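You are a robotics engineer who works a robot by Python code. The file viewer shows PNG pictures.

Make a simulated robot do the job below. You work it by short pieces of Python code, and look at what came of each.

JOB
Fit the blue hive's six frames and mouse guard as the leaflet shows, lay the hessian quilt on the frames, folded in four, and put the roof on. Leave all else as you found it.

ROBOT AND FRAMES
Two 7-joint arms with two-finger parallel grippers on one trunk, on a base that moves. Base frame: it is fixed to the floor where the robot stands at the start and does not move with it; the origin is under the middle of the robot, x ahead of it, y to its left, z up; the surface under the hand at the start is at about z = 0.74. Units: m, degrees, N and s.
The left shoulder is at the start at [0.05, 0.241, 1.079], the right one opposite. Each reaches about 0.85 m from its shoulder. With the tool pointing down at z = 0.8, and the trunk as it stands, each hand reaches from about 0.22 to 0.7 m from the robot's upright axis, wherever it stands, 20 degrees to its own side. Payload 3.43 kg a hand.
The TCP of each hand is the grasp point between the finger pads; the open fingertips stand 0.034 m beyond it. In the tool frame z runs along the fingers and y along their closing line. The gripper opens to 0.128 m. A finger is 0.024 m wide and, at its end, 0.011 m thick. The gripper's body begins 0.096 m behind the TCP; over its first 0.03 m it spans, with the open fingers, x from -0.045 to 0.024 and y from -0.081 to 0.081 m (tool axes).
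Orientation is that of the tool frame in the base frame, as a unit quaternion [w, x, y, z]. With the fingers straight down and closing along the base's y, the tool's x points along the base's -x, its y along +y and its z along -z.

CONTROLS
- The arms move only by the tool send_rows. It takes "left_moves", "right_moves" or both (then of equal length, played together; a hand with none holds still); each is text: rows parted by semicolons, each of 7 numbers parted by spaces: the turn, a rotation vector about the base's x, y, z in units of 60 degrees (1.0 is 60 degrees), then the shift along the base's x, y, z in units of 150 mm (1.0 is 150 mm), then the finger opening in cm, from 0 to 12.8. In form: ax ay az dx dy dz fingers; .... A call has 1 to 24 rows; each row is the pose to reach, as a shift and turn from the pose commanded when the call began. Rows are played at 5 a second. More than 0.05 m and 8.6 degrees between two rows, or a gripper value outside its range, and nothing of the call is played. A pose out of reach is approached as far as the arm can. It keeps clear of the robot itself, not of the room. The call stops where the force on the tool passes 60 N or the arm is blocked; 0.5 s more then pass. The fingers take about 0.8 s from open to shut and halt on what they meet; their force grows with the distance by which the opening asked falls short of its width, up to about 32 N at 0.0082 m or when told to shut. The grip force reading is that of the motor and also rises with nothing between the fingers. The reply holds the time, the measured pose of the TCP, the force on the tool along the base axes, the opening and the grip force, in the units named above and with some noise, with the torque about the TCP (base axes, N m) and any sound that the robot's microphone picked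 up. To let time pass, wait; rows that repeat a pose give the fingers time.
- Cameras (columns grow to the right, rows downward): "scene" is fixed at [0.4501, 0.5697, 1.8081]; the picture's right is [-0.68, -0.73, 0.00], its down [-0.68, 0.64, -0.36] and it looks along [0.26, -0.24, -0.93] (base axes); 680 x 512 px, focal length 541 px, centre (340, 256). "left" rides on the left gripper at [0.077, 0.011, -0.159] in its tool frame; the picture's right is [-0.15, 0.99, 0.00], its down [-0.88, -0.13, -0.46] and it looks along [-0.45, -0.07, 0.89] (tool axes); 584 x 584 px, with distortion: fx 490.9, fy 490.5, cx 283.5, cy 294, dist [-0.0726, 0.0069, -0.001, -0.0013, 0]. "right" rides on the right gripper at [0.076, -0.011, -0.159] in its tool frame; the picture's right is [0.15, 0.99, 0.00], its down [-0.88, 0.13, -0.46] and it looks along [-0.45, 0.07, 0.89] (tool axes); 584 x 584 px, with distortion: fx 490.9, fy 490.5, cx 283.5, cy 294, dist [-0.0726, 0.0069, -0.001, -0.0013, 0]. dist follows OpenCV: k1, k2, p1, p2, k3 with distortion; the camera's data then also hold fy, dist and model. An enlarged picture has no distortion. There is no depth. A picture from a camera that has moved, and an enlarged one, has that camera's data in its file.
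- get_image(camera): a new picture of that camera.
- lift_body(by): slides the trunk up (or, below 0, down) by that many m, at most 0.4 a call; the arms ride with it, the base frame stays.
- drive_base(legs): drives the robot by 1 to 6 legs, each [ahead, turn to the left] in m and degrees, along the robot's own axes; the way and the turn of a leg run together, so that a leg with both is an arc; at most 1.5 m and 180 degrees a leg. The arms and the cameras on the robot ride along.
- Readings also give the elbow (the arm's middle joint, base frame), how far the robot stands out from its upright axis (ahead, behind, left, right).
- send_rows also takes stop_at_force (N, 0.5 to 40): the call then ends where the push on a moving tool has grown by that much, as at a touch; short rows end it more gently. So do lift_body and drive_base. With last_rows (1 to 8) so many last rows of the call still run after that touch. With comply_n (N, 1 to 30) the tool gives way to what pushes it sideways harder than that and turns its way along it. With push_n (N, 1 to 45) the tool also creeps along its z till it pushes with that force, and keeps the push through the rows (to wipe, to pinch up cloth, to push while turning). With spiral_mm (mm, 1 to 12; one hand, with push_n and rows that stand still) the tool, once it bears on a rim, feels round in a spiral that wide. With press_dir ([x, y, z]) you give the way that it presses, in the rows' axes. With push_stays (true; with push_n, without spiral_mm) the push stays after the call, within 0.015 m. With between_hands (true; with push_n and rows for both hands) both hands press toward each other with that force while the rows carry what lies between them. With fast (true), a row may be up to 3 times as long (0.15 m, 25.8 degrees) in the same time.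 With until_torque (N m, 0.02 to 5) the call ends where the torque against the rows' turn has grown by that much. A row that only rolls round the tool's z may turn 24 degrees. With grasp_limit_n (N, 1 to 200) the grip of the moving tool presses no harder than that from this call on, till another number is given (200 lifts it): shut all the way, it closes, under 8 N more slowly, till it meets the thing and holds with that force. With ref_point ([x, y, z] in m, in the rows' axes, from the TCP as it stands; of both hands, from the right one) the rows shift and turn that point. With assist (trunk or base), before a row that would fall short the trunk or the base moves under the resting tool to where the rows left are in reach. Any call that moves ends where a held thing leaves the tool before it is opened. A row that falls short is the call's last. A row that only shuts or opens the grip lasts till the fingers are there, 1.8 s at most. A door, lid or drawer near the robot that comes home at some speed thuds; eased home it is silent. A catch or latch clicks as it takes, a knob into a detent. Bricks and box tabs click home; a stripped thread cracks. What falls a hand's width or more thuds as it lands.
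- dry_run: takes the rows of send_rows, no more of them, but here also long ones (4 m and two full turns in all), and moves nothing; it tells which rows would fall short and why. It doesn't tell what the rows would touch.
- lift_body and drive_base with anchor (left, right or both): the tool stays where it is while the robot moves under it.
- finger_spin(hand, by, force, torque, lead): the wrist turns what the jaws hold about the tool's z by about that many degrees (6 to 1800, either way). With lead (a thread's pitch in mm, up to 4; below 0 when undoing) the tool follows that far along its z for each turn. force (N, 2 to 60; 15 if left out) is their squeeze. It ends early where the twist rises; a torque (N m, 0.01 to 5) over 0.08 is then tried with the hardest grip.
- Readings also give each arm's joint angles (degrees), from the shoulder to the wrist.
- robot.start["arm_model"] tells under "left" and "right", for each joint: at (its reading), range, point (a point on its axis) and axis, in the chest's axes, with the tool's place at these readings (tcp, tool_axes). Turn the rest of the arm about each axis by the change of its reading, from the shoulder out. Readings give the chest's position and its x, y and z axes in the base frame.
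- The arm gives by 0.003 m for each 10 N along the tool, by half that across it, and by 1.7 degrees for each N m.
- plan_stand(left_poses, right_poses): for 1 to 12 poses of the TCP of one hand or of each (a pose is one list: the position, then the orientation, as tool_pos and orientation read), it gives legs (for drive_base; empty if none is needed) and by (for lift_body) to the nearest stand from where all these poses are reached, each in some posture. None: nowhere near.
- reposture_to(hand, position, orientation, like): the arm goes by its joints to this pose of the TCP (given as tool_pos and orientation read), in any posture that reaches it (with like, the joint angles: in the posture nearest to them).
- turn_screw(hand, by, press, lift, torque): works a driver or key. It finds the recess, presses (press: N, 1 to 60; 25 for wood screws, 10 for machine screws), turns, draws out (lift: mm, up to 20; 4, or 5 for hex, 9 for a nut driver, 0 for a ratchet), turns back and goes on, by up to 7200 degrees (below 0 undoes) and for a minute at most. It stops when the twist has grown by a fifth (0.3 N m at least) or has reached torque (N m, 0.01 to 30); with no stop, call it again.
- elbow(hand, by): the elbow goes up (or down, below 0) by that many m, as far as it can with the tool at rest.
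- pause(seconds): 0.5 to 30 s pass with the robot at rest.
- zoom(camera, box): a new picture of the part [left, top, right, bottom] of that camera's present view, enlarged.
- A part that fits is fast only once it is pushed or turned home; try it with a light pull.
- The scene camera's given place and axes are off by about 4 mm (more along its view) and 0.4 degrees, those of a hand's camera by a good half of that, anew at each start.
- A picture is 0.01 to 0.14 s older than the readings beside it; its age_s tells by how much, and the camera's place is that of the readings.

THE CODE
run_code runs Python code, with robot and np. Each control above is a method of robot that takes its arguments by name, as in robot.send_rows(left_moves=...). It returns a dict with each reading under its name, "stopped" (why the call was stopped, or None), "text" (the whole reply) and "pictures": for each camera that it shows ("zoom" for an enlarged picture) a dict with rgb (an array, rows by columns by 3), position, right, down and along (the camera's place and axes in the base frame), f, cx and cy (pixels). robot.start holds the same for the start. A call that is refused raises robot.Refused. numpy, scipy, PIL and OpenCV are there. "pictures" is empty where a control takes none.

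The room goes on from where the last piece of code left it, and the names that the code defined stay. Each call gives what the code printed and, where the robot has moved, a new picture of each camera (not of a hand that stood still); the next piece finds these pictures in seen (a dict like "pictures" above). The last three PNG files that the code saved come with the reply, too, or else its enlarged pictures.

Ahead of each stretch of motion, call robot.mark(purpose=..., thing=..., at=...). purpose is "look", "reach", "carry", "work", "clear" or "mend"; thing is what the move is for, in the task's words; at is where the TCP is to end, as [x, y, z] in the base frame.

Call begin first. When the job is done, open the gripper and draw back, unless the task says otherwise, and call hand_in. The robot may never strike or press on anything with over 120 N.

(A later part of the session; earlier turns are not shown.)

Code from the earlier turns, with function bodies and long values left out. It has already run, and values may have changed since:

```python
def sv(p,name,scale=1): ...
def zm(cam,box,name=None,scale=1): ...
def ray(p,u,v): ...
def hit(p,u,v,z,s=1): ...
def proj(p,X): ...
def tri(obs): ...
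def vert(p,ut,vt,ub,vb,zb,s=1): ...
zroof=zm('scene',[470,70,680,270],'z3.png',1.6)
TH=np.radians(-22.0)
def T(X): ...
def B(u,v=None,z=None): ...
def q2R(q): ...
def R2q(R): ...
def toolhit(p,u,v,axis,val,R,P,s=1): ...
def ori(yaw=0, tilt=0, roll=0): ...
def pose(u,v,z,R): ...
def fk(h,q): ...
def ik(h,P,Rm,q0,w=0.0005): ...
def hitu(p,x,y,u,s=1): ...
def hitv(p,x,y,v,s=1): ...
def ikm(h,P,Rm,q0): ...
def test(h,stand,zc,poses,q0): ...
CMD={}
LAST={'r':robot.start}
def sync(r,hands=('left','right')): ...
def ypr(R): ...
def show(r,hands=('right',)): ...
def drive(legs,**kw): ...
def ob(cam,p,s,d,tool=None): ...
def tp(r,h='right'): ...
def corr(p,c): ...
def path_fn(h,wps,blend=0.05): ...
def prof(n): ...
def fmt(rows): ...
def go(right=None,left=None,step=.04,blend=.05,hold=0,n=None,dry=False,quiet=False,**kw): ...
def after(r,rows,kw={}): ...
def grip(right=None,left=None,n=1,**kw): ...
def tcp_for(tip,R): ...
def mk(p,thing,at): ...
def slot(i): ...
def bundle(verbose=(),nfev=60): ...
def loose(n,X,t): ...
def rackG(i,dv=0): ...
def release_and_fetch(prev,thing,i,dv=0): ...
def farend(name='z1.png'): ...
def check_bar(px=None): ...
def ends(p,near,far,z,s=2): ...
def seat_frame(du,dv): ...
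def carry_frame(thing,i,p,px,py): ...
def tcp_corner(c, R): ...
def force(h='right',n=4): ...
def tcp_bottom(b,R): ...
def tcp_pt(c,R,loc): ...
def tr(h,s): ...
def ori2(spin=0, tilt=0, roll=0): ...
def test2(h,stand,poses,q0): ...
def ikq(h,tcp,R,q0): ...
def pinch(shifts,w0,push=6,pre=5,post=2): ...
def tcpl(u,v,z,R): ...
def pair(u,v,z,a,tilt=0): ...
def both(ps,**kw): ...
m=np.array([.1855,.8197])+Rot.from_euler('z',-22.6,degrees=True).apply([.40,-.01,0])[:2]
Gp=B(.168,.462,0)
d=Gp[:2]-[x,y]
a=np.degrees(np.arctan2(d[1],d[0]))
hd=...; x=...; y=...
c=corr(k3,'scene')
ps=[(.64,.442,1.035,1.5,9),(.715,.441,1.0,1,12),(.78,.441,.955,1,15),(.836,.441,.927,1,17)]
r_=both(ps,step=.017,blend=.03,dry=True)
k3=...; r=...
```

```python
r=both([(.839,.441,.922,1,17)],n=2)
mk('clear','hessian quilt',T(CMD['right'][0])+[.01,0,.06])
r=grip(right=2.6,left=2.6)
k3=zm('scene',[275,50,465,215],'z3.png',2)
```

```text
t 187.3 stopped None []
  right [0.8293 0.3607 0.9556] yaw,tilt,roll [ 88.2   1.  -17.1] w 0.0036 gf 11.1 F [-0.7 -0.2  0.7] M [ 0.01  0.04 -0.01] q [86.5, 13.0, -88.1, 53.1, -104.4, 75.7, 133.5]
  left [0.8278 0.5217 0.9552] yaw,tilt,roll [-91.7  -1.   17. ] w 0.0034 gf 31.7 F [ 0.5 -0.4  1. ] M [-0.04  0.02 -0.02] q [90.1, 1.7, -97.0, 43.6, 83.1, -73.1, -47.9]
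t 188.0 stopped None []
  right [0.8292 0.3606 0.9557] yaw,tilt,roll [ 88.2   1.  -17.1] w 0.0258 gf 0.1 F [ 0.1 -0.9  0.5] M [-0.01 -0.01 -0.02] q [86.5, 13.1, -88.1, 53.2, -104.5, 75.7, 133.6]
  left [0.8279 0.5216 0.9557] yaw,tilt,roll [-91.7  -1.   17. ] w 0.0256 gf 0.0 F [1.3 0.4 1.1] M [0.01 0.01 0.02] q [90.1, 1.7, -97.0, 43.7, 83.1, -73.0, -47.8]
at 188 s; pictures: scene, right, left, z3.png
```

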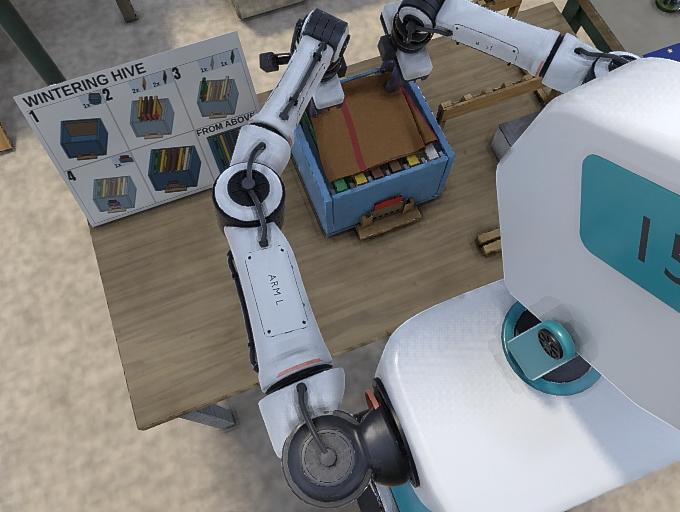

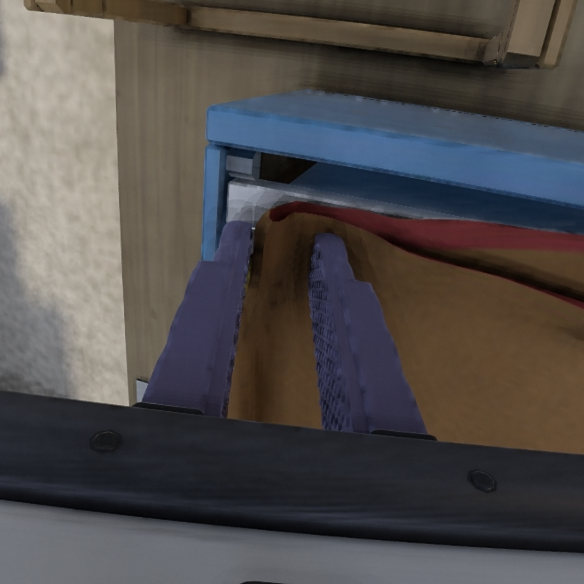

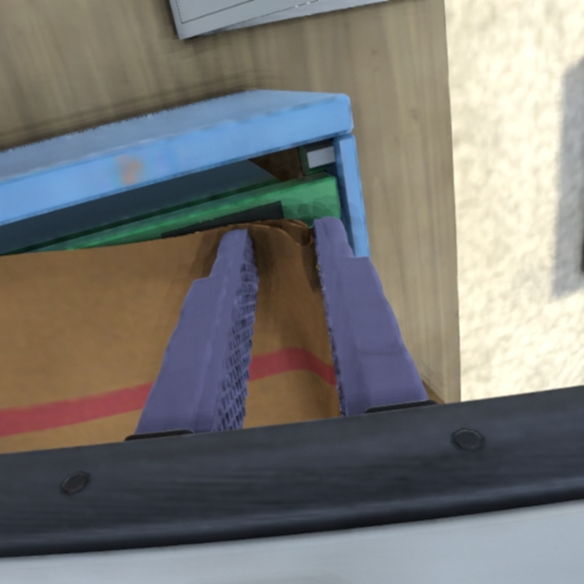

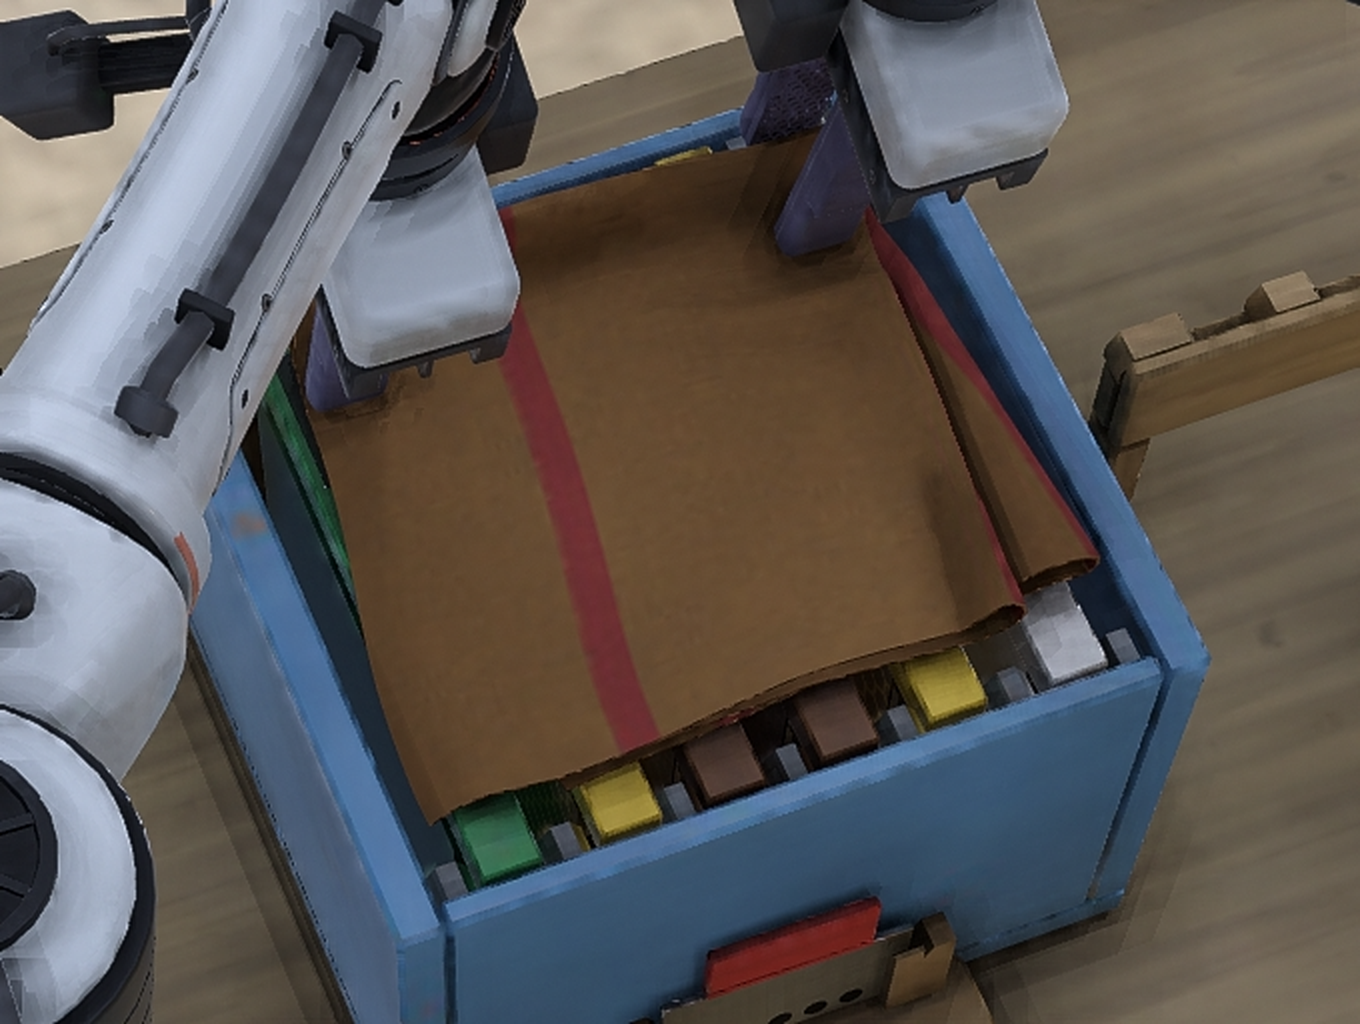

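```python
pr=T(CMD['right'][0]); pl=T(CMD['left'][0])
RRoof=ori2(-270+1)
args=dict(right=[(pr+[.008,0,.012],None,3.2),(pr+[0,0,.06],None,3.6),([.72,.22,1.01],ori2(-269,6),5.0)],
          left=[(pl+[.008,0,.012],None,3.2),(pl+[0,0,.06],None,3.6),([.56,.80,1.02],ori2(-75,0),5.0)],step=.036,blend=[.008,.04])
r_=go(dry=True,**args)
mk('clear','hessian quilt',[.72,.22,1.01])
if 'every row' in r_['text']: r=go(**args)
k3=zm('scene',[275,50,465,215],'z3.png',2)
```

```text
15 rows; every row is in reach
t 192.0 stopped None []
  right [0.7195 0.2208 1.0117] yaw,tilt,roll [90.8 -0.4 -6. ] w 0.05 gf 0.0 F [-0.7  0.3  0.1] M [-0.03  0.04 -0.01] q [92.0, 41.8, -86.0, 82.9, -93.3, 91.2, 130.4]
  left [0.5573 0.8024 1.0204] yaw,tilt,roll [-74.8  -0.    0. ] w 0.0493 gf 0.1 F [-0.7  0.6 -0.1] M [-0.02 -0.02  0.02] q [103.6, 70.2, -96.3, 115.0, 96.8, -94.0, -30.3]
at 192 s; pictures: scene, right, left, z3.png
```

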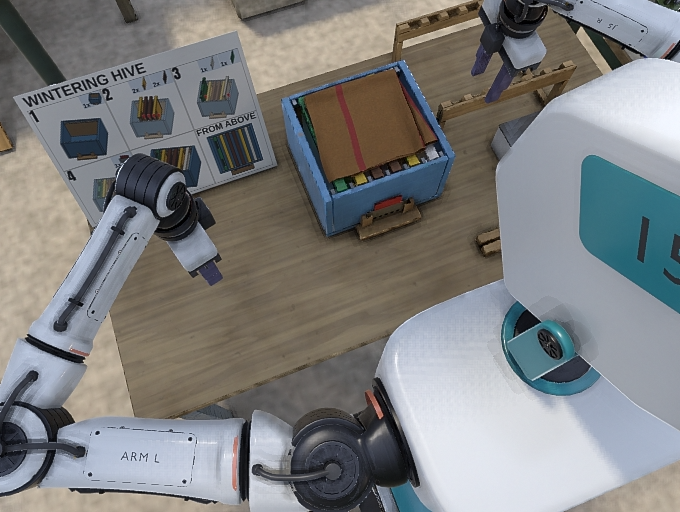

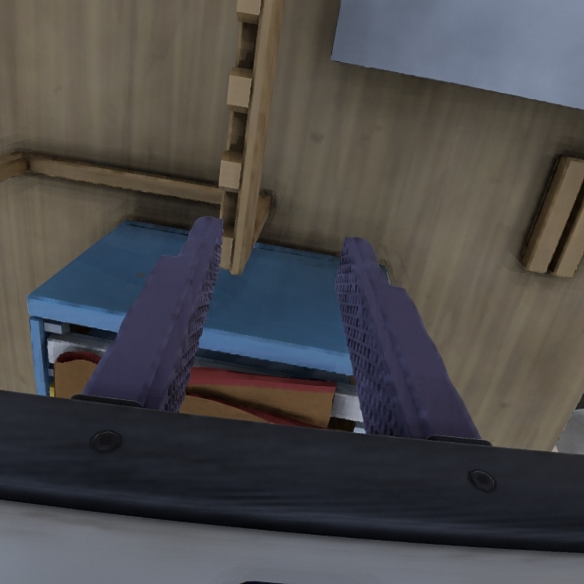

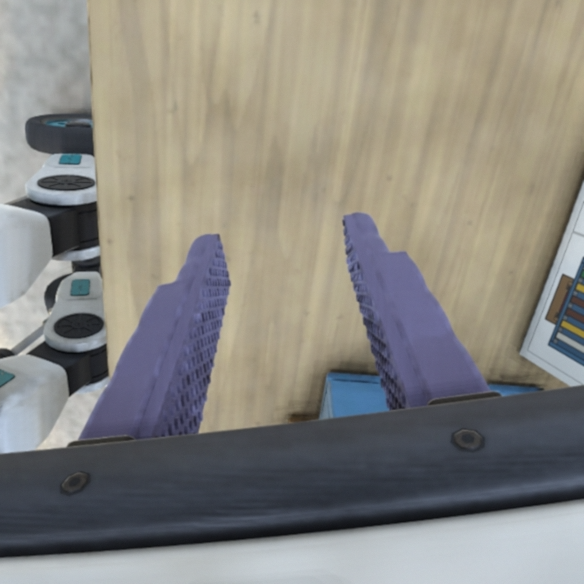

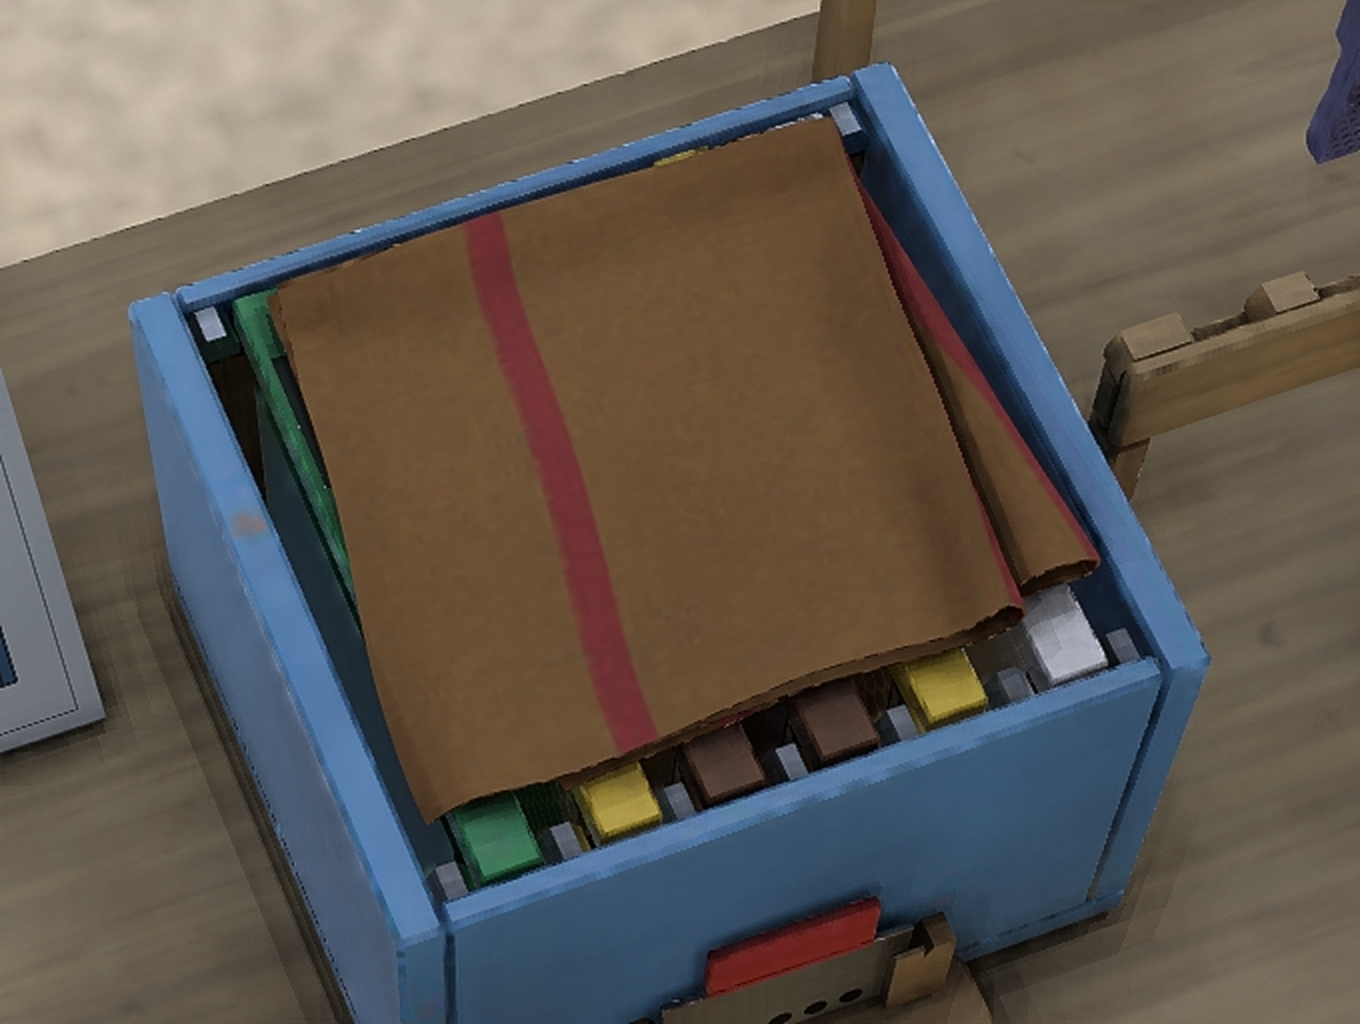

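```python
c=corr(k3,'scene')
for n,q,z in [('far left',(275,290),.918),('far right',(835,120),.92),('near right top',(1022,612),.921),('near right low',(1098,565),.915),('near left top',(428,822),.912),('low corner?',(560,785),.912)]: print(n,T(hit(c,*q,z,2)))
k1=zm('scene',[315,150,385,200],'z1.png',2)
k2=zm('scene',[385,120,455,170],'z2.png',2)
k4=zm('scene',[285,80,345,125],'z3.png',1.6)
```

```text
far left [0.8616 0.5317 0.918 ]
far right [0.8594 0.3391 0.92  ]
near right top [0.6673 0.357  0.921 ]
near right low [0.6776 0.3258 0.915 ]
near left top [0.6674 0.5508 0.912 ]
low corner? [0.6653 0.509  0.912 ]
at 192 s; pictures: z1.png, z2.png, z3.png
```

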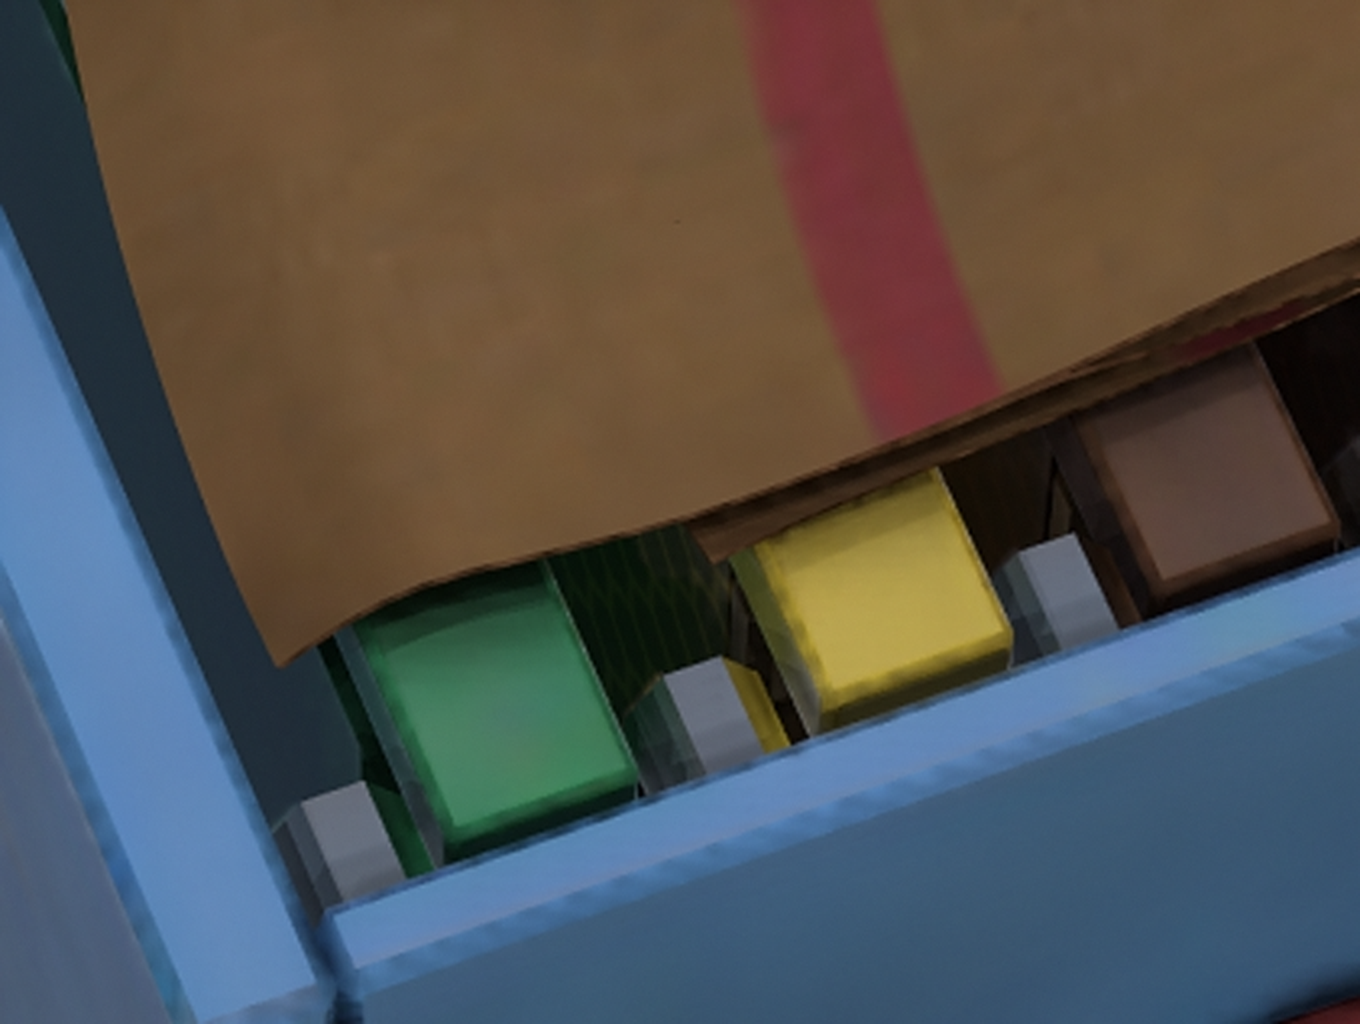

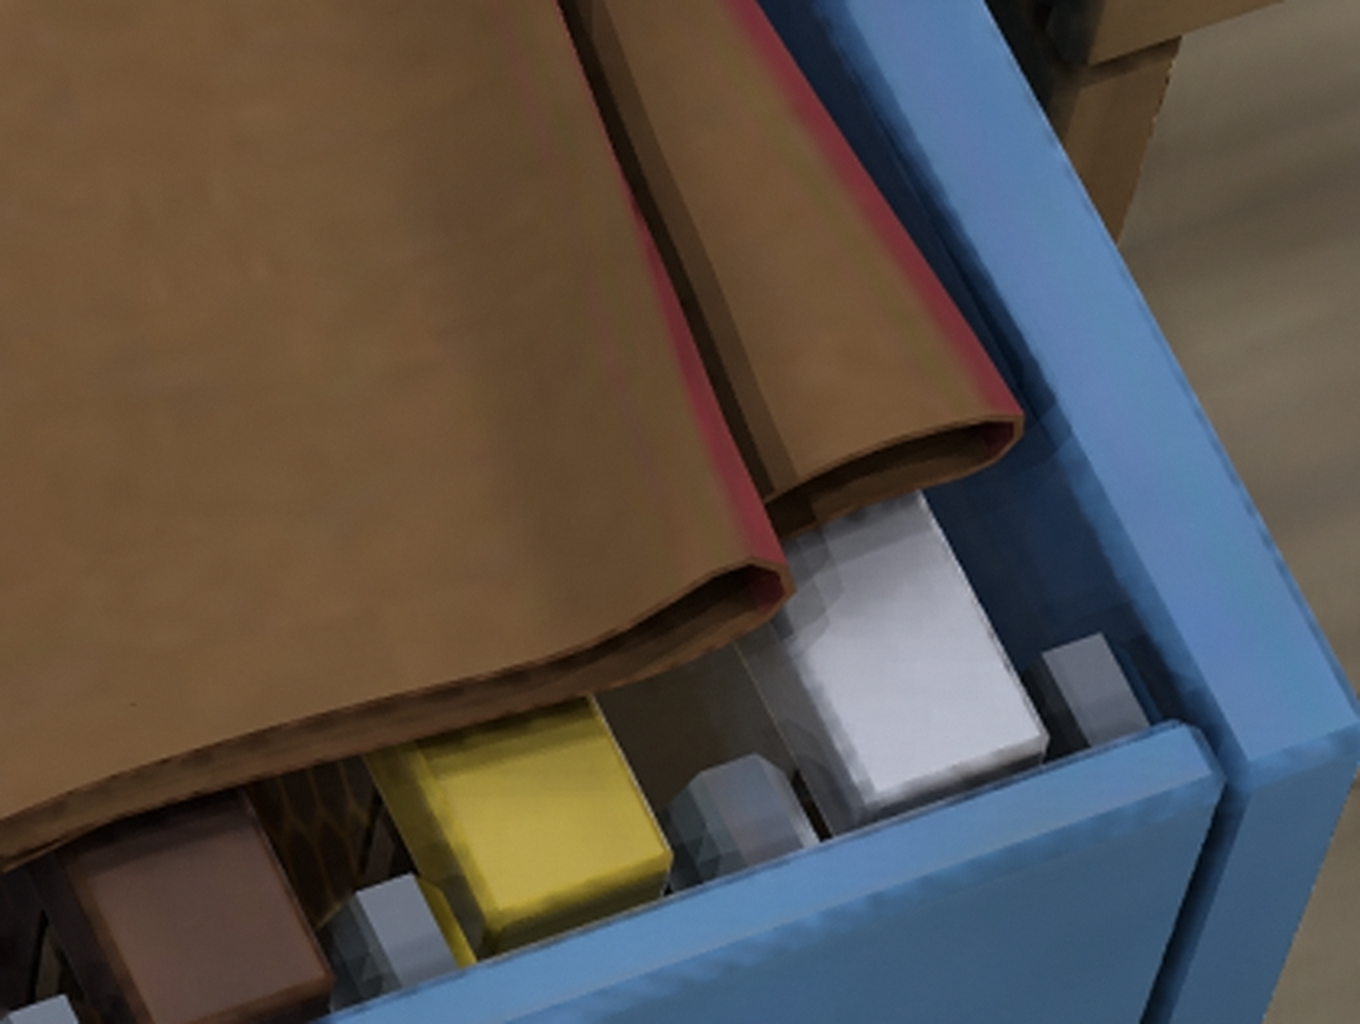

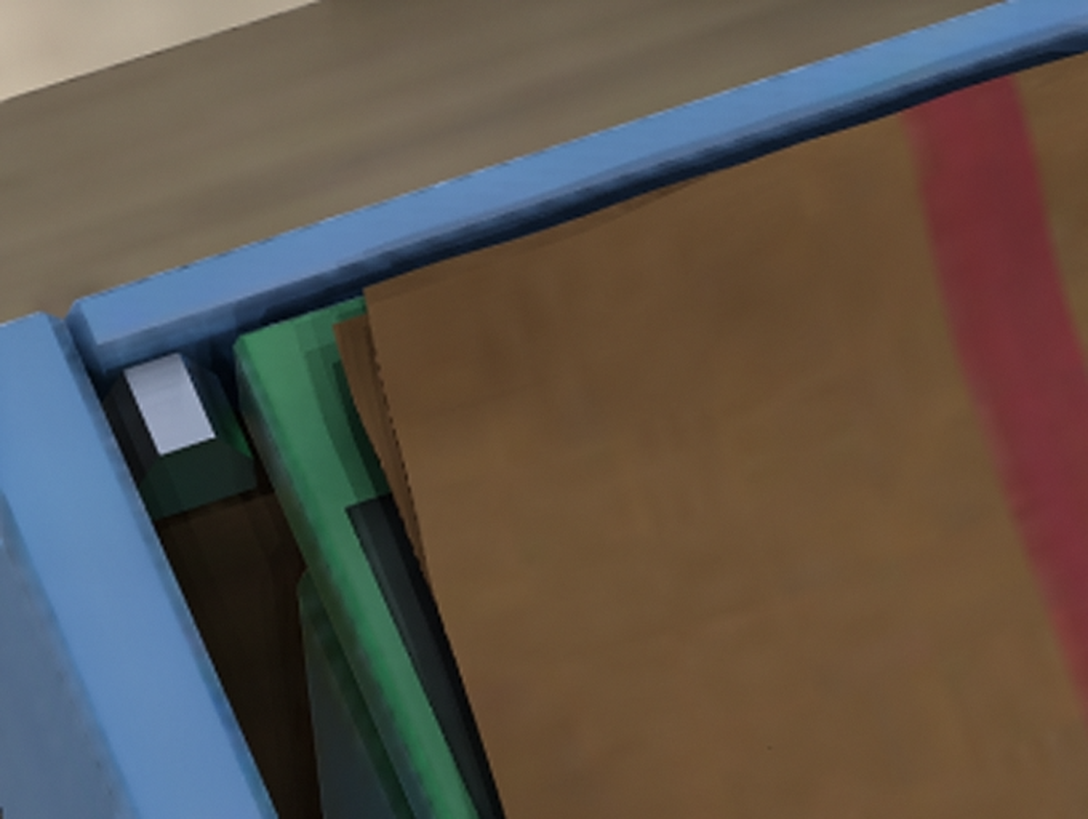

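```python
R7=seen['right']
X,e=tri([(corr(R7,'right'),331,60),(corr(zroof,'scene'),347/1.6,230/1.6)]); print('far-left',T(X),e)
c=corr(zroof,'scene'); zr_=X[2]
FL=T(hit(c,347,230,zr_,1.6)); NL=T(hit(c,607,678,zr_,1.6)); FR=T(hit(c,840,57,zr_,1.6)); print(FL,NL,FR,'centre',(NL+FR)/2, np.linalg.norm(FL-NL),np.linalg.norm(FL-FR),np.degrees(np.arctan2(*(FL-NL)[1::-1])),np.degrees(np.arctan2(-(FL-FR)[0],(FL-FR)[1])))
print('edge',T(hit(corr(R7,'right'),583,109,zr_)))
print('handle',[T(x) for x in vert(c,676,338,650,375,zr_,1.6)],[T(x) for x in vert(c,853,274,822,315,zr_,1.6)])
c=corr(k3,'scene'); cs=[T(hit(c,*q,.911,2)) for q in [(129,303),(890,62),(1210,655),(398,945)]]; print(cs,np.mean(cs,0))
```

```text
far-left [0.7192 0.1429 0.814 ] [0.0006, 0.0006]
[0.7188 0.1425 0.814 ] [0.4429 0.1387 0.814 ] [ 0.7248 -0.16    0.814 ] centre [ 0.5838 -0.0106  0.814 ] 0.27583350876189117 0.30248432055667085 0.776514758956069 1.136810401324131
edge [0.5478 0.1415 0.814 ]
handle [array([0.5851, 0.0356, 0.814 ]), array([0.5861, 0.0361, 0.8486])] [array([ 0.5854, -0.066 ,  0.814 ]), array([ 0.5871, -0.0651,  0.8502])]
[array([0.8784, 0.5761, 0.911 ]), array([0.8815, 0.3092, 0.911 ]), array([0.6382, 0.305 , 0.911 ]), array([0.6323, 0.5731, 0.911 ])] [0.7576 0.4408 0.911 ]
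at 192 s; pictures: none, as the robot has not moved
```

```python
print(CMD)
p=robot.get_image(camera='scene'); 
from PIL import Image
Image.fromarray(p['pictures']['scene']['rgb']).save('s.png')
p2=robot.get_image(camera='right'); Image.fromarray(p2['pictures']['right']['rgb']).save('r.png')
print(p2['text'])
```

```text
{'left': [array([0.8189, 0.532 , 1.02  ]), Rotation.from_matrix(array([[ 0.1219,  0.9925, -0.    ],
                            [ 0.9925, -0.1219,  0.    ],
                            [ 0.    , -0.    , -1.    ]])), np.float64(5.0)], 'right': [array([ 0.75  , -0.0657,  1.01  ]), Rotation.from_matrix(array([[-0.3585, -0.9285,  0.0969],
                            [-0.9335,  0.3563, -0.0392],
                            [ 0.0018, -0.1045, -0.9945]])), np.float64(5.0)]}
taken
at 192 s; pictures: s.png, r.png
```

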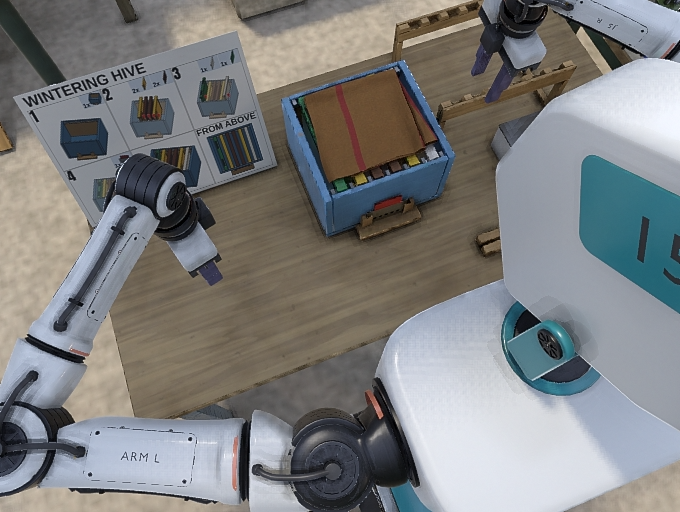

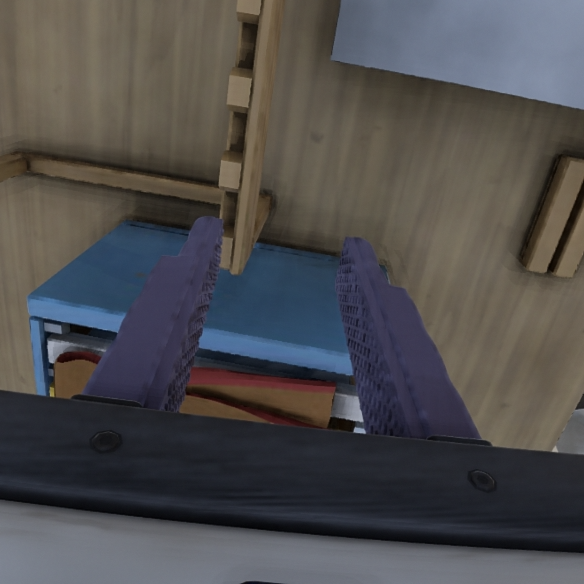

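```python
RRoof=ori2(-269.1)
tgt=np.array([0.586,-0.015,0.935])
w=[(np.array([0.62,0.05,1.0]),RRoof,5.0),(tgt,RRoof,5.0)]
r=go(right=w,dry=True)
if 'every row' in r['text']:
    mk('reach','roof',[0.586,-0.015,0.857])
    r=go(right=w)
```

```text
10 rows; every row is in reach
t 194.4 stopped None []
  right [ 0.5857 -0.0176  0.9345] yaw,tilt,roll [91.   0.1  0.1] w 0.05 gf 0.1 F [-0.4 -0.5  0.6] M [0.01 0.03 0.02] q [81.5, 79.2, -86.5, 93.1, -91.8, 85.3, 103.4]
at 194 s; pictures: scene, right
```

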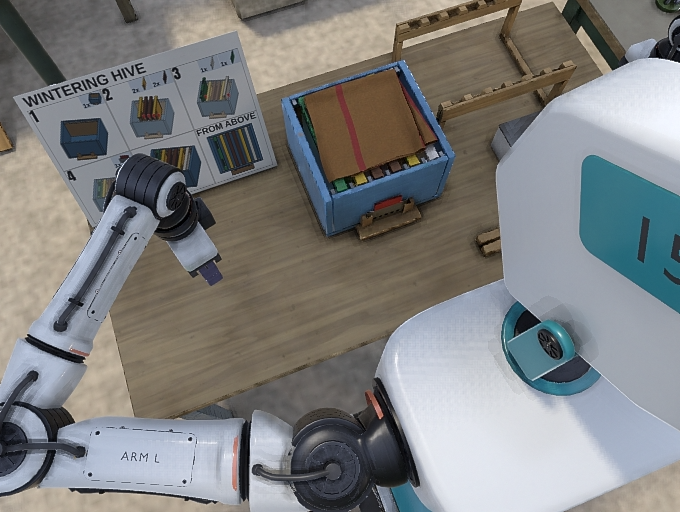

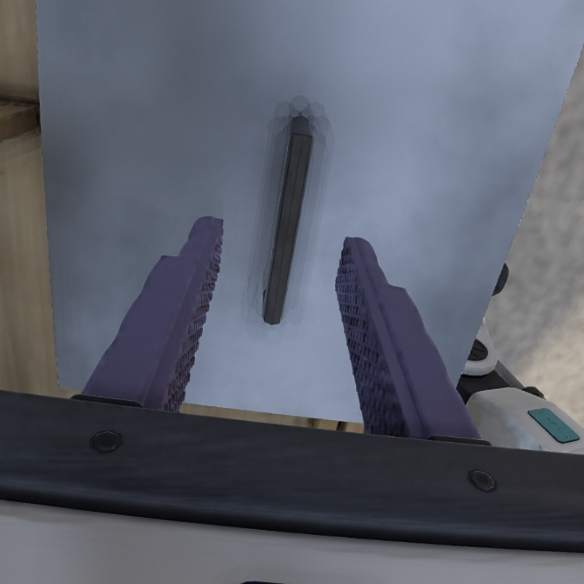

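```python
c=corr(seen['right'],'right')
for nm,(x,y,z) in dict(barA1=(290,134,.849),barA2=(312,136,.849),barB1=(264,321,.849),barB2=(279,323,.849),postA=(301,117,.814),
   e1=(37,0,.814),e2=(48,200,.814),cFL=(58,386,.814),e3=(583,45,.814),e4=(520,220,.814),e5=(459,385,.814),e6=(250,410,.814),e7=(355,422,.814)).items():
    print(nm,T(hit(c,x,y,z)).round(4))
pz=zm('right',[200,80,400,340],'z1.png')
```

```text
barA1 [ 0.5885 -0.0576  0.849 ]
barA2 [ 0.5779 -0.0584  0.849 ]
barB1 [0.5858 0.0472 0.849 ]
barB2 [0.5771 0.0471 0.849 ]
postA [ 0.5827 -0.0621  0.814 ]
e1 [ 0.7238 -0.0982  0.814 ]
e2 [0.7214 0.0068 0.814 ]
cFL [0.7219 0.1451 0.814 ]
e3 [ 0.4424 -0.125   0.814 ]
e4 [ 0.4416 -0.0266  0.814 ]
e5 [0.4385 0.098  0.814 ]
e6 [0.5831 0.1436 0.814 ]
e7 [0.5047 0.1428 0.814 ]
at 194 s; pictures: z1.png
```

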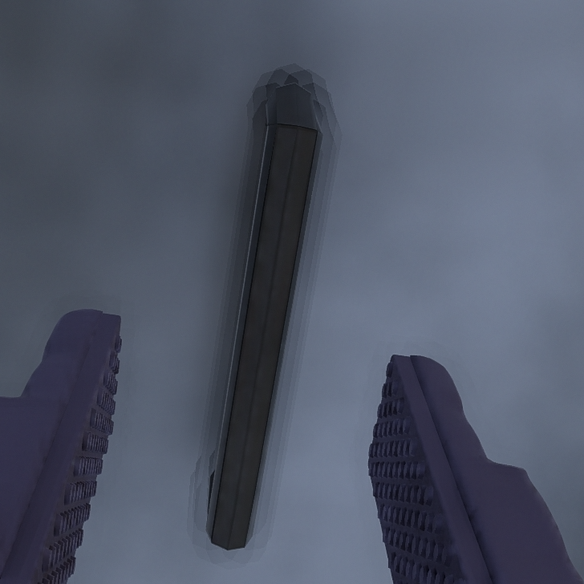

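```python
c0=corr(p2['pictures']['right'],'right')
X,e=tri([(c0,333,60),(c,58,386)]); print(T(X),e)
print(T(c['position']))
zt=T(X)[2]
for nm,(x,y,z) in dict(barA=(301,135,zt+.035),barB=(271.5,322,zt+.035),postA=(301,117,zt),
   e1=(37,0,zt),e2=(48,200,zt),cFL=(58,386,zt),e3=(583,45,zt),e4=(520,220,zt),e5=(459,385,zt),e6=(250,410,zt),e7=(355,422,zt)).items():
    print(nm,T(hit(c,x,y,z)).round(4))
pz1=zm('right',[250,90,350,190],'z1.png'); pz2=zm('right',[220,250,320,350],'z2.png')
```

```text
[0.7194 0.1426 0.8176] [0.0011, 0.0011]
[ 0.5988 -0.0946  1.0926]
barA [ 0.5834 -0.0585  0.8526]
barB [0.5817 0.0451 0.8526]
postA [ 0.5829 -0.0625  0.8176]
e1 [ 0.7222 -0.0982  0.8176]
e2 [0.7199 0.0055 0.8176]
cFL [0.7204 0.1421 0.8176]
e3 [ 0.4444 -0.1246  0.8176]
e4 [ 0.4436 -0.0275  0.8176]
e5 [0.4405 0.0956 0.8176]
e6 [0.5833 0.1406 0.8176]
e7 [0.5059 0.1398 0.8176]
at 194 s; pictures: z1.png, z2.png
```

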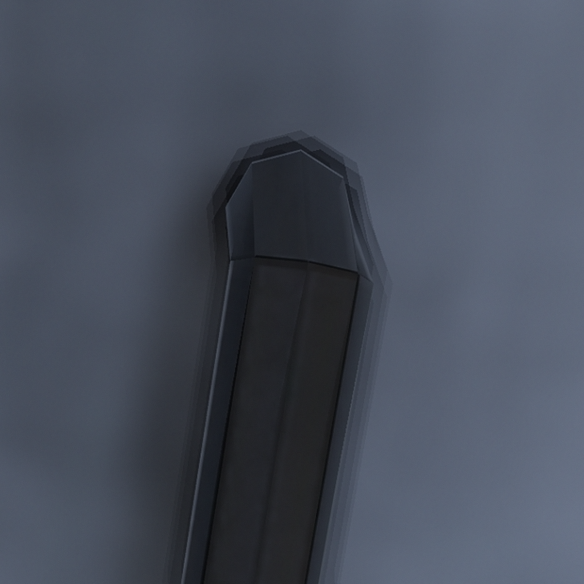

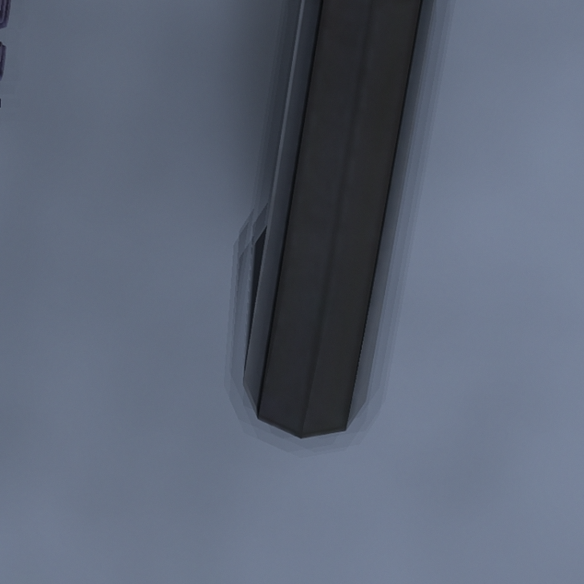

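```python
G=np.array([0.5828,-0.0085,0.860])
mk('reach','roof',G)
r=go(right=[(np.array([0.5830,-0.009,0.89]),RRoof,4.5),(G,RRoof,4.0)],step=.03,stop_at_force=None) if False else go(right=[(np.array([0.5830,-0.009,0.89]),RRoof,4.5),(G,RRoof,4.0)],step=.025)
c=corr(r['pictures']['right'],'right')
from PIL import Image
Image.fromarray(r['pictures']['right']['rgb']).save('r.png')
```

```text
t 195.9 stopped None []
  right [ 0.5822 -0.0088  0.8608] yaw,tilt,roll [90.8 -0.1  0.1] w 0.0406 gf 0.1 F [-0.3 -0.3  0.5] M [ 0.04 -0.01 -0.01] q [76.8, 77.0, -94.1, 91.9, -93.7, 73.2, 105.2]
Traceback (most recent call last):
  File "code101", line 4, in <module>
    c=corr(r['pictures']['right'],'right')
           ~~~~~~~~~~~~~^^^^^^^^^
KeyError: 'right'
at 196 s; pictures: scene, right
```

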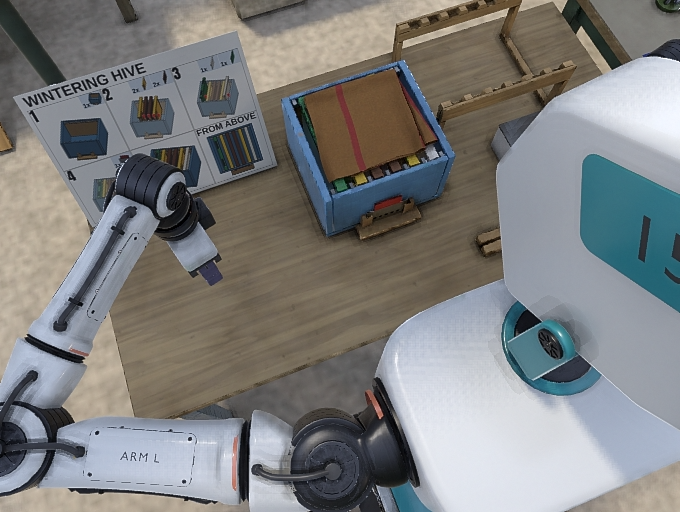

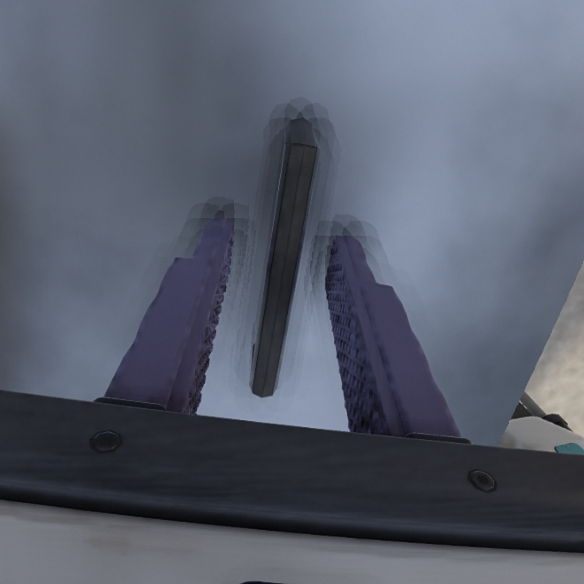

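```python
c1=corr(seen['right'],'right')
A,e=tri([(c,303,135),(c1,304,144)]);print(T(A),e)
Bq,e=tri([(c,271.6,325),(c1,262.5,397)]);print(T(Bq),e)
for z in (.845,.85,.855): print(z,T(hit(c1,304,144,z)).round(4),T(hit(c1,262.5,397,z)).round(4))
print(T(hit(c1,303,119,.8176)))
```

```text
[ 0.5796 -0.0526  0.8122] [0.0002, 0.0002]
[0.5811 0.047  0.8527] [0.0002, 0.0002]
0.845 [ 0.5817 -0.0581  0.845 ] [0.5803 0.0531 0.845 ]
0.85 [ 0.582  -0.0589  0.85  ] [0.5807 0.0491 0.85  ]
0.855 [ 0.5824 -0.0597  0.855 ] [0.5811 0.0451 0.855 ]
[ 0.5819 -0.063   0.8176]
at 196 s; pictures: none, as the robot has not moved
```

```python
w=[(np.array([0.580,-0.0085,1.05]),RRoof,None),(np.array([0.62,0.10,1.08]),RRoof,None),(np.array([0.758,0.441,1.08]),RRoof,None)]
r=go(right=w,dry=True,step=.048)
w2=[(np.array([0.758,0.441,1.08]),RRoof,None),(np.array([0.758,0.441,0.96]),RRoof,None)]
r=go(right=w2,dry=True,step=.048)
print(LAST['r']['stands out'])
```

```text
17 rows; every row is in reach
16 rows; every row is in reach
[0.483, 0.28, 0.59, 0.593]
at 196 s; pictures: scene
```

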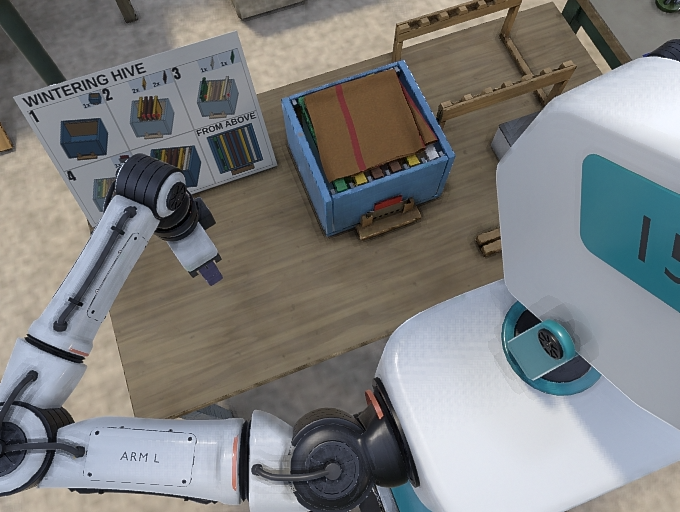

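```python
r=grip(right=0)
if 0.004<r['right_width']<0.02:
    mk('carry','roof',[0.758,0.441,0.97])
    r=go(right=[(np.array([0.581,-0.0085,1.04]),RRoof,None)],step=.03)
```

```text
t 196.6 stopped None []
  right [ 0.5821 -0.009   0.8607] yaw,tilt,roll [90.8 -0.1  0.1] w 0.012 gf 31.9 F [-1.   0.1  0.7] M [0.01 0.03 0.02] q [76.8, 77.0, -94.1, 91.9, -93.7, 73.2, 105.2]
t 198.8 stopped None []
  right [ 0.58   -0.0085  1.0408] yaw,tilt,roll [90.8  0.1  0.1] w 0.0119 gf 31.9 F [-0.1 -0.5 -7.3] M [-0.01 -0.   -0.05] q [91.9, 78.9, -79.6, 94.7, -88.6, 102.3, 105.5]
at 199 s; pictures: scene, right
```

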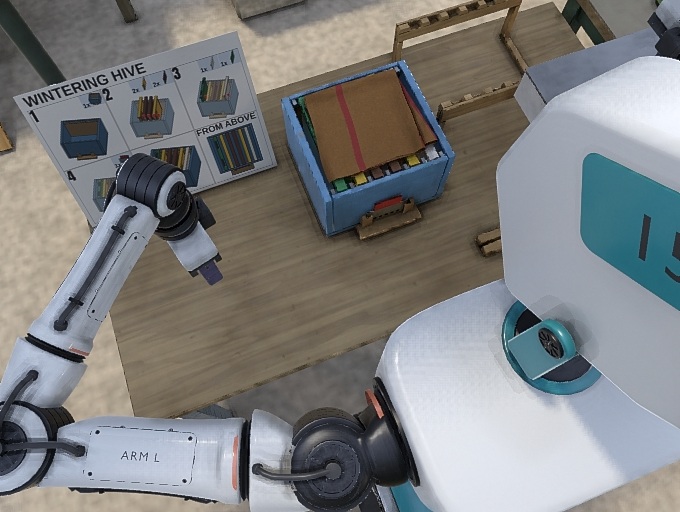

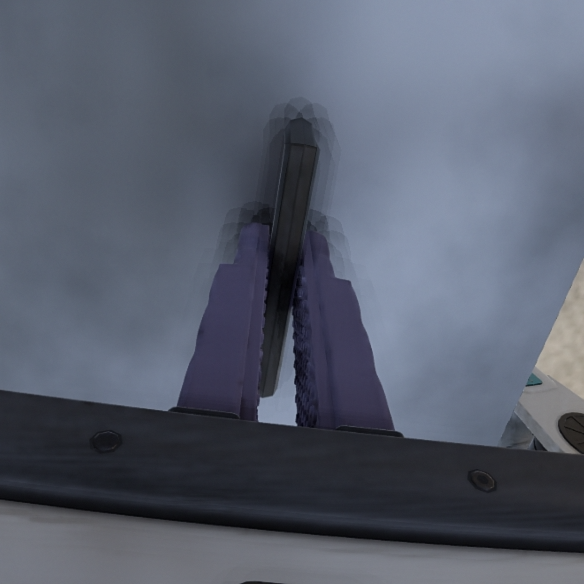

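```python
ph=zm('scene',[265,45,475,255],'z1.png',2)
w=[(np.array([0.60,0.05,1.072]),RRoof,None),(np.array([0.72,0.36,1.072]),RRoof,None),(np.array([0.758,0.441,1.062]),RRoof,None)]
r=go(right=w,dry=True,step=.035)
if 'every row' in r['text']:
    r=go(right=w,step=.035)
    pr=zm('scene',[245,15,495,265],'z2.png',2)
```

```text
17 rows; every row is in reach
t 202.8 stopped None []
  right [0.76   0.4404 1.0613] yaw,tilt,roll [90.8 -0.1  0.1] w 0.0119 gf 31.8 F [ 0.1 -0.8 -7.3] M [-0.01 -0.02 -0.02] q [97.3, -2.9, -84.6, 36.2, -89.8, 98.8, 129.0]
at 203 s; pictures: scene, right, z1.png, z2.png
```

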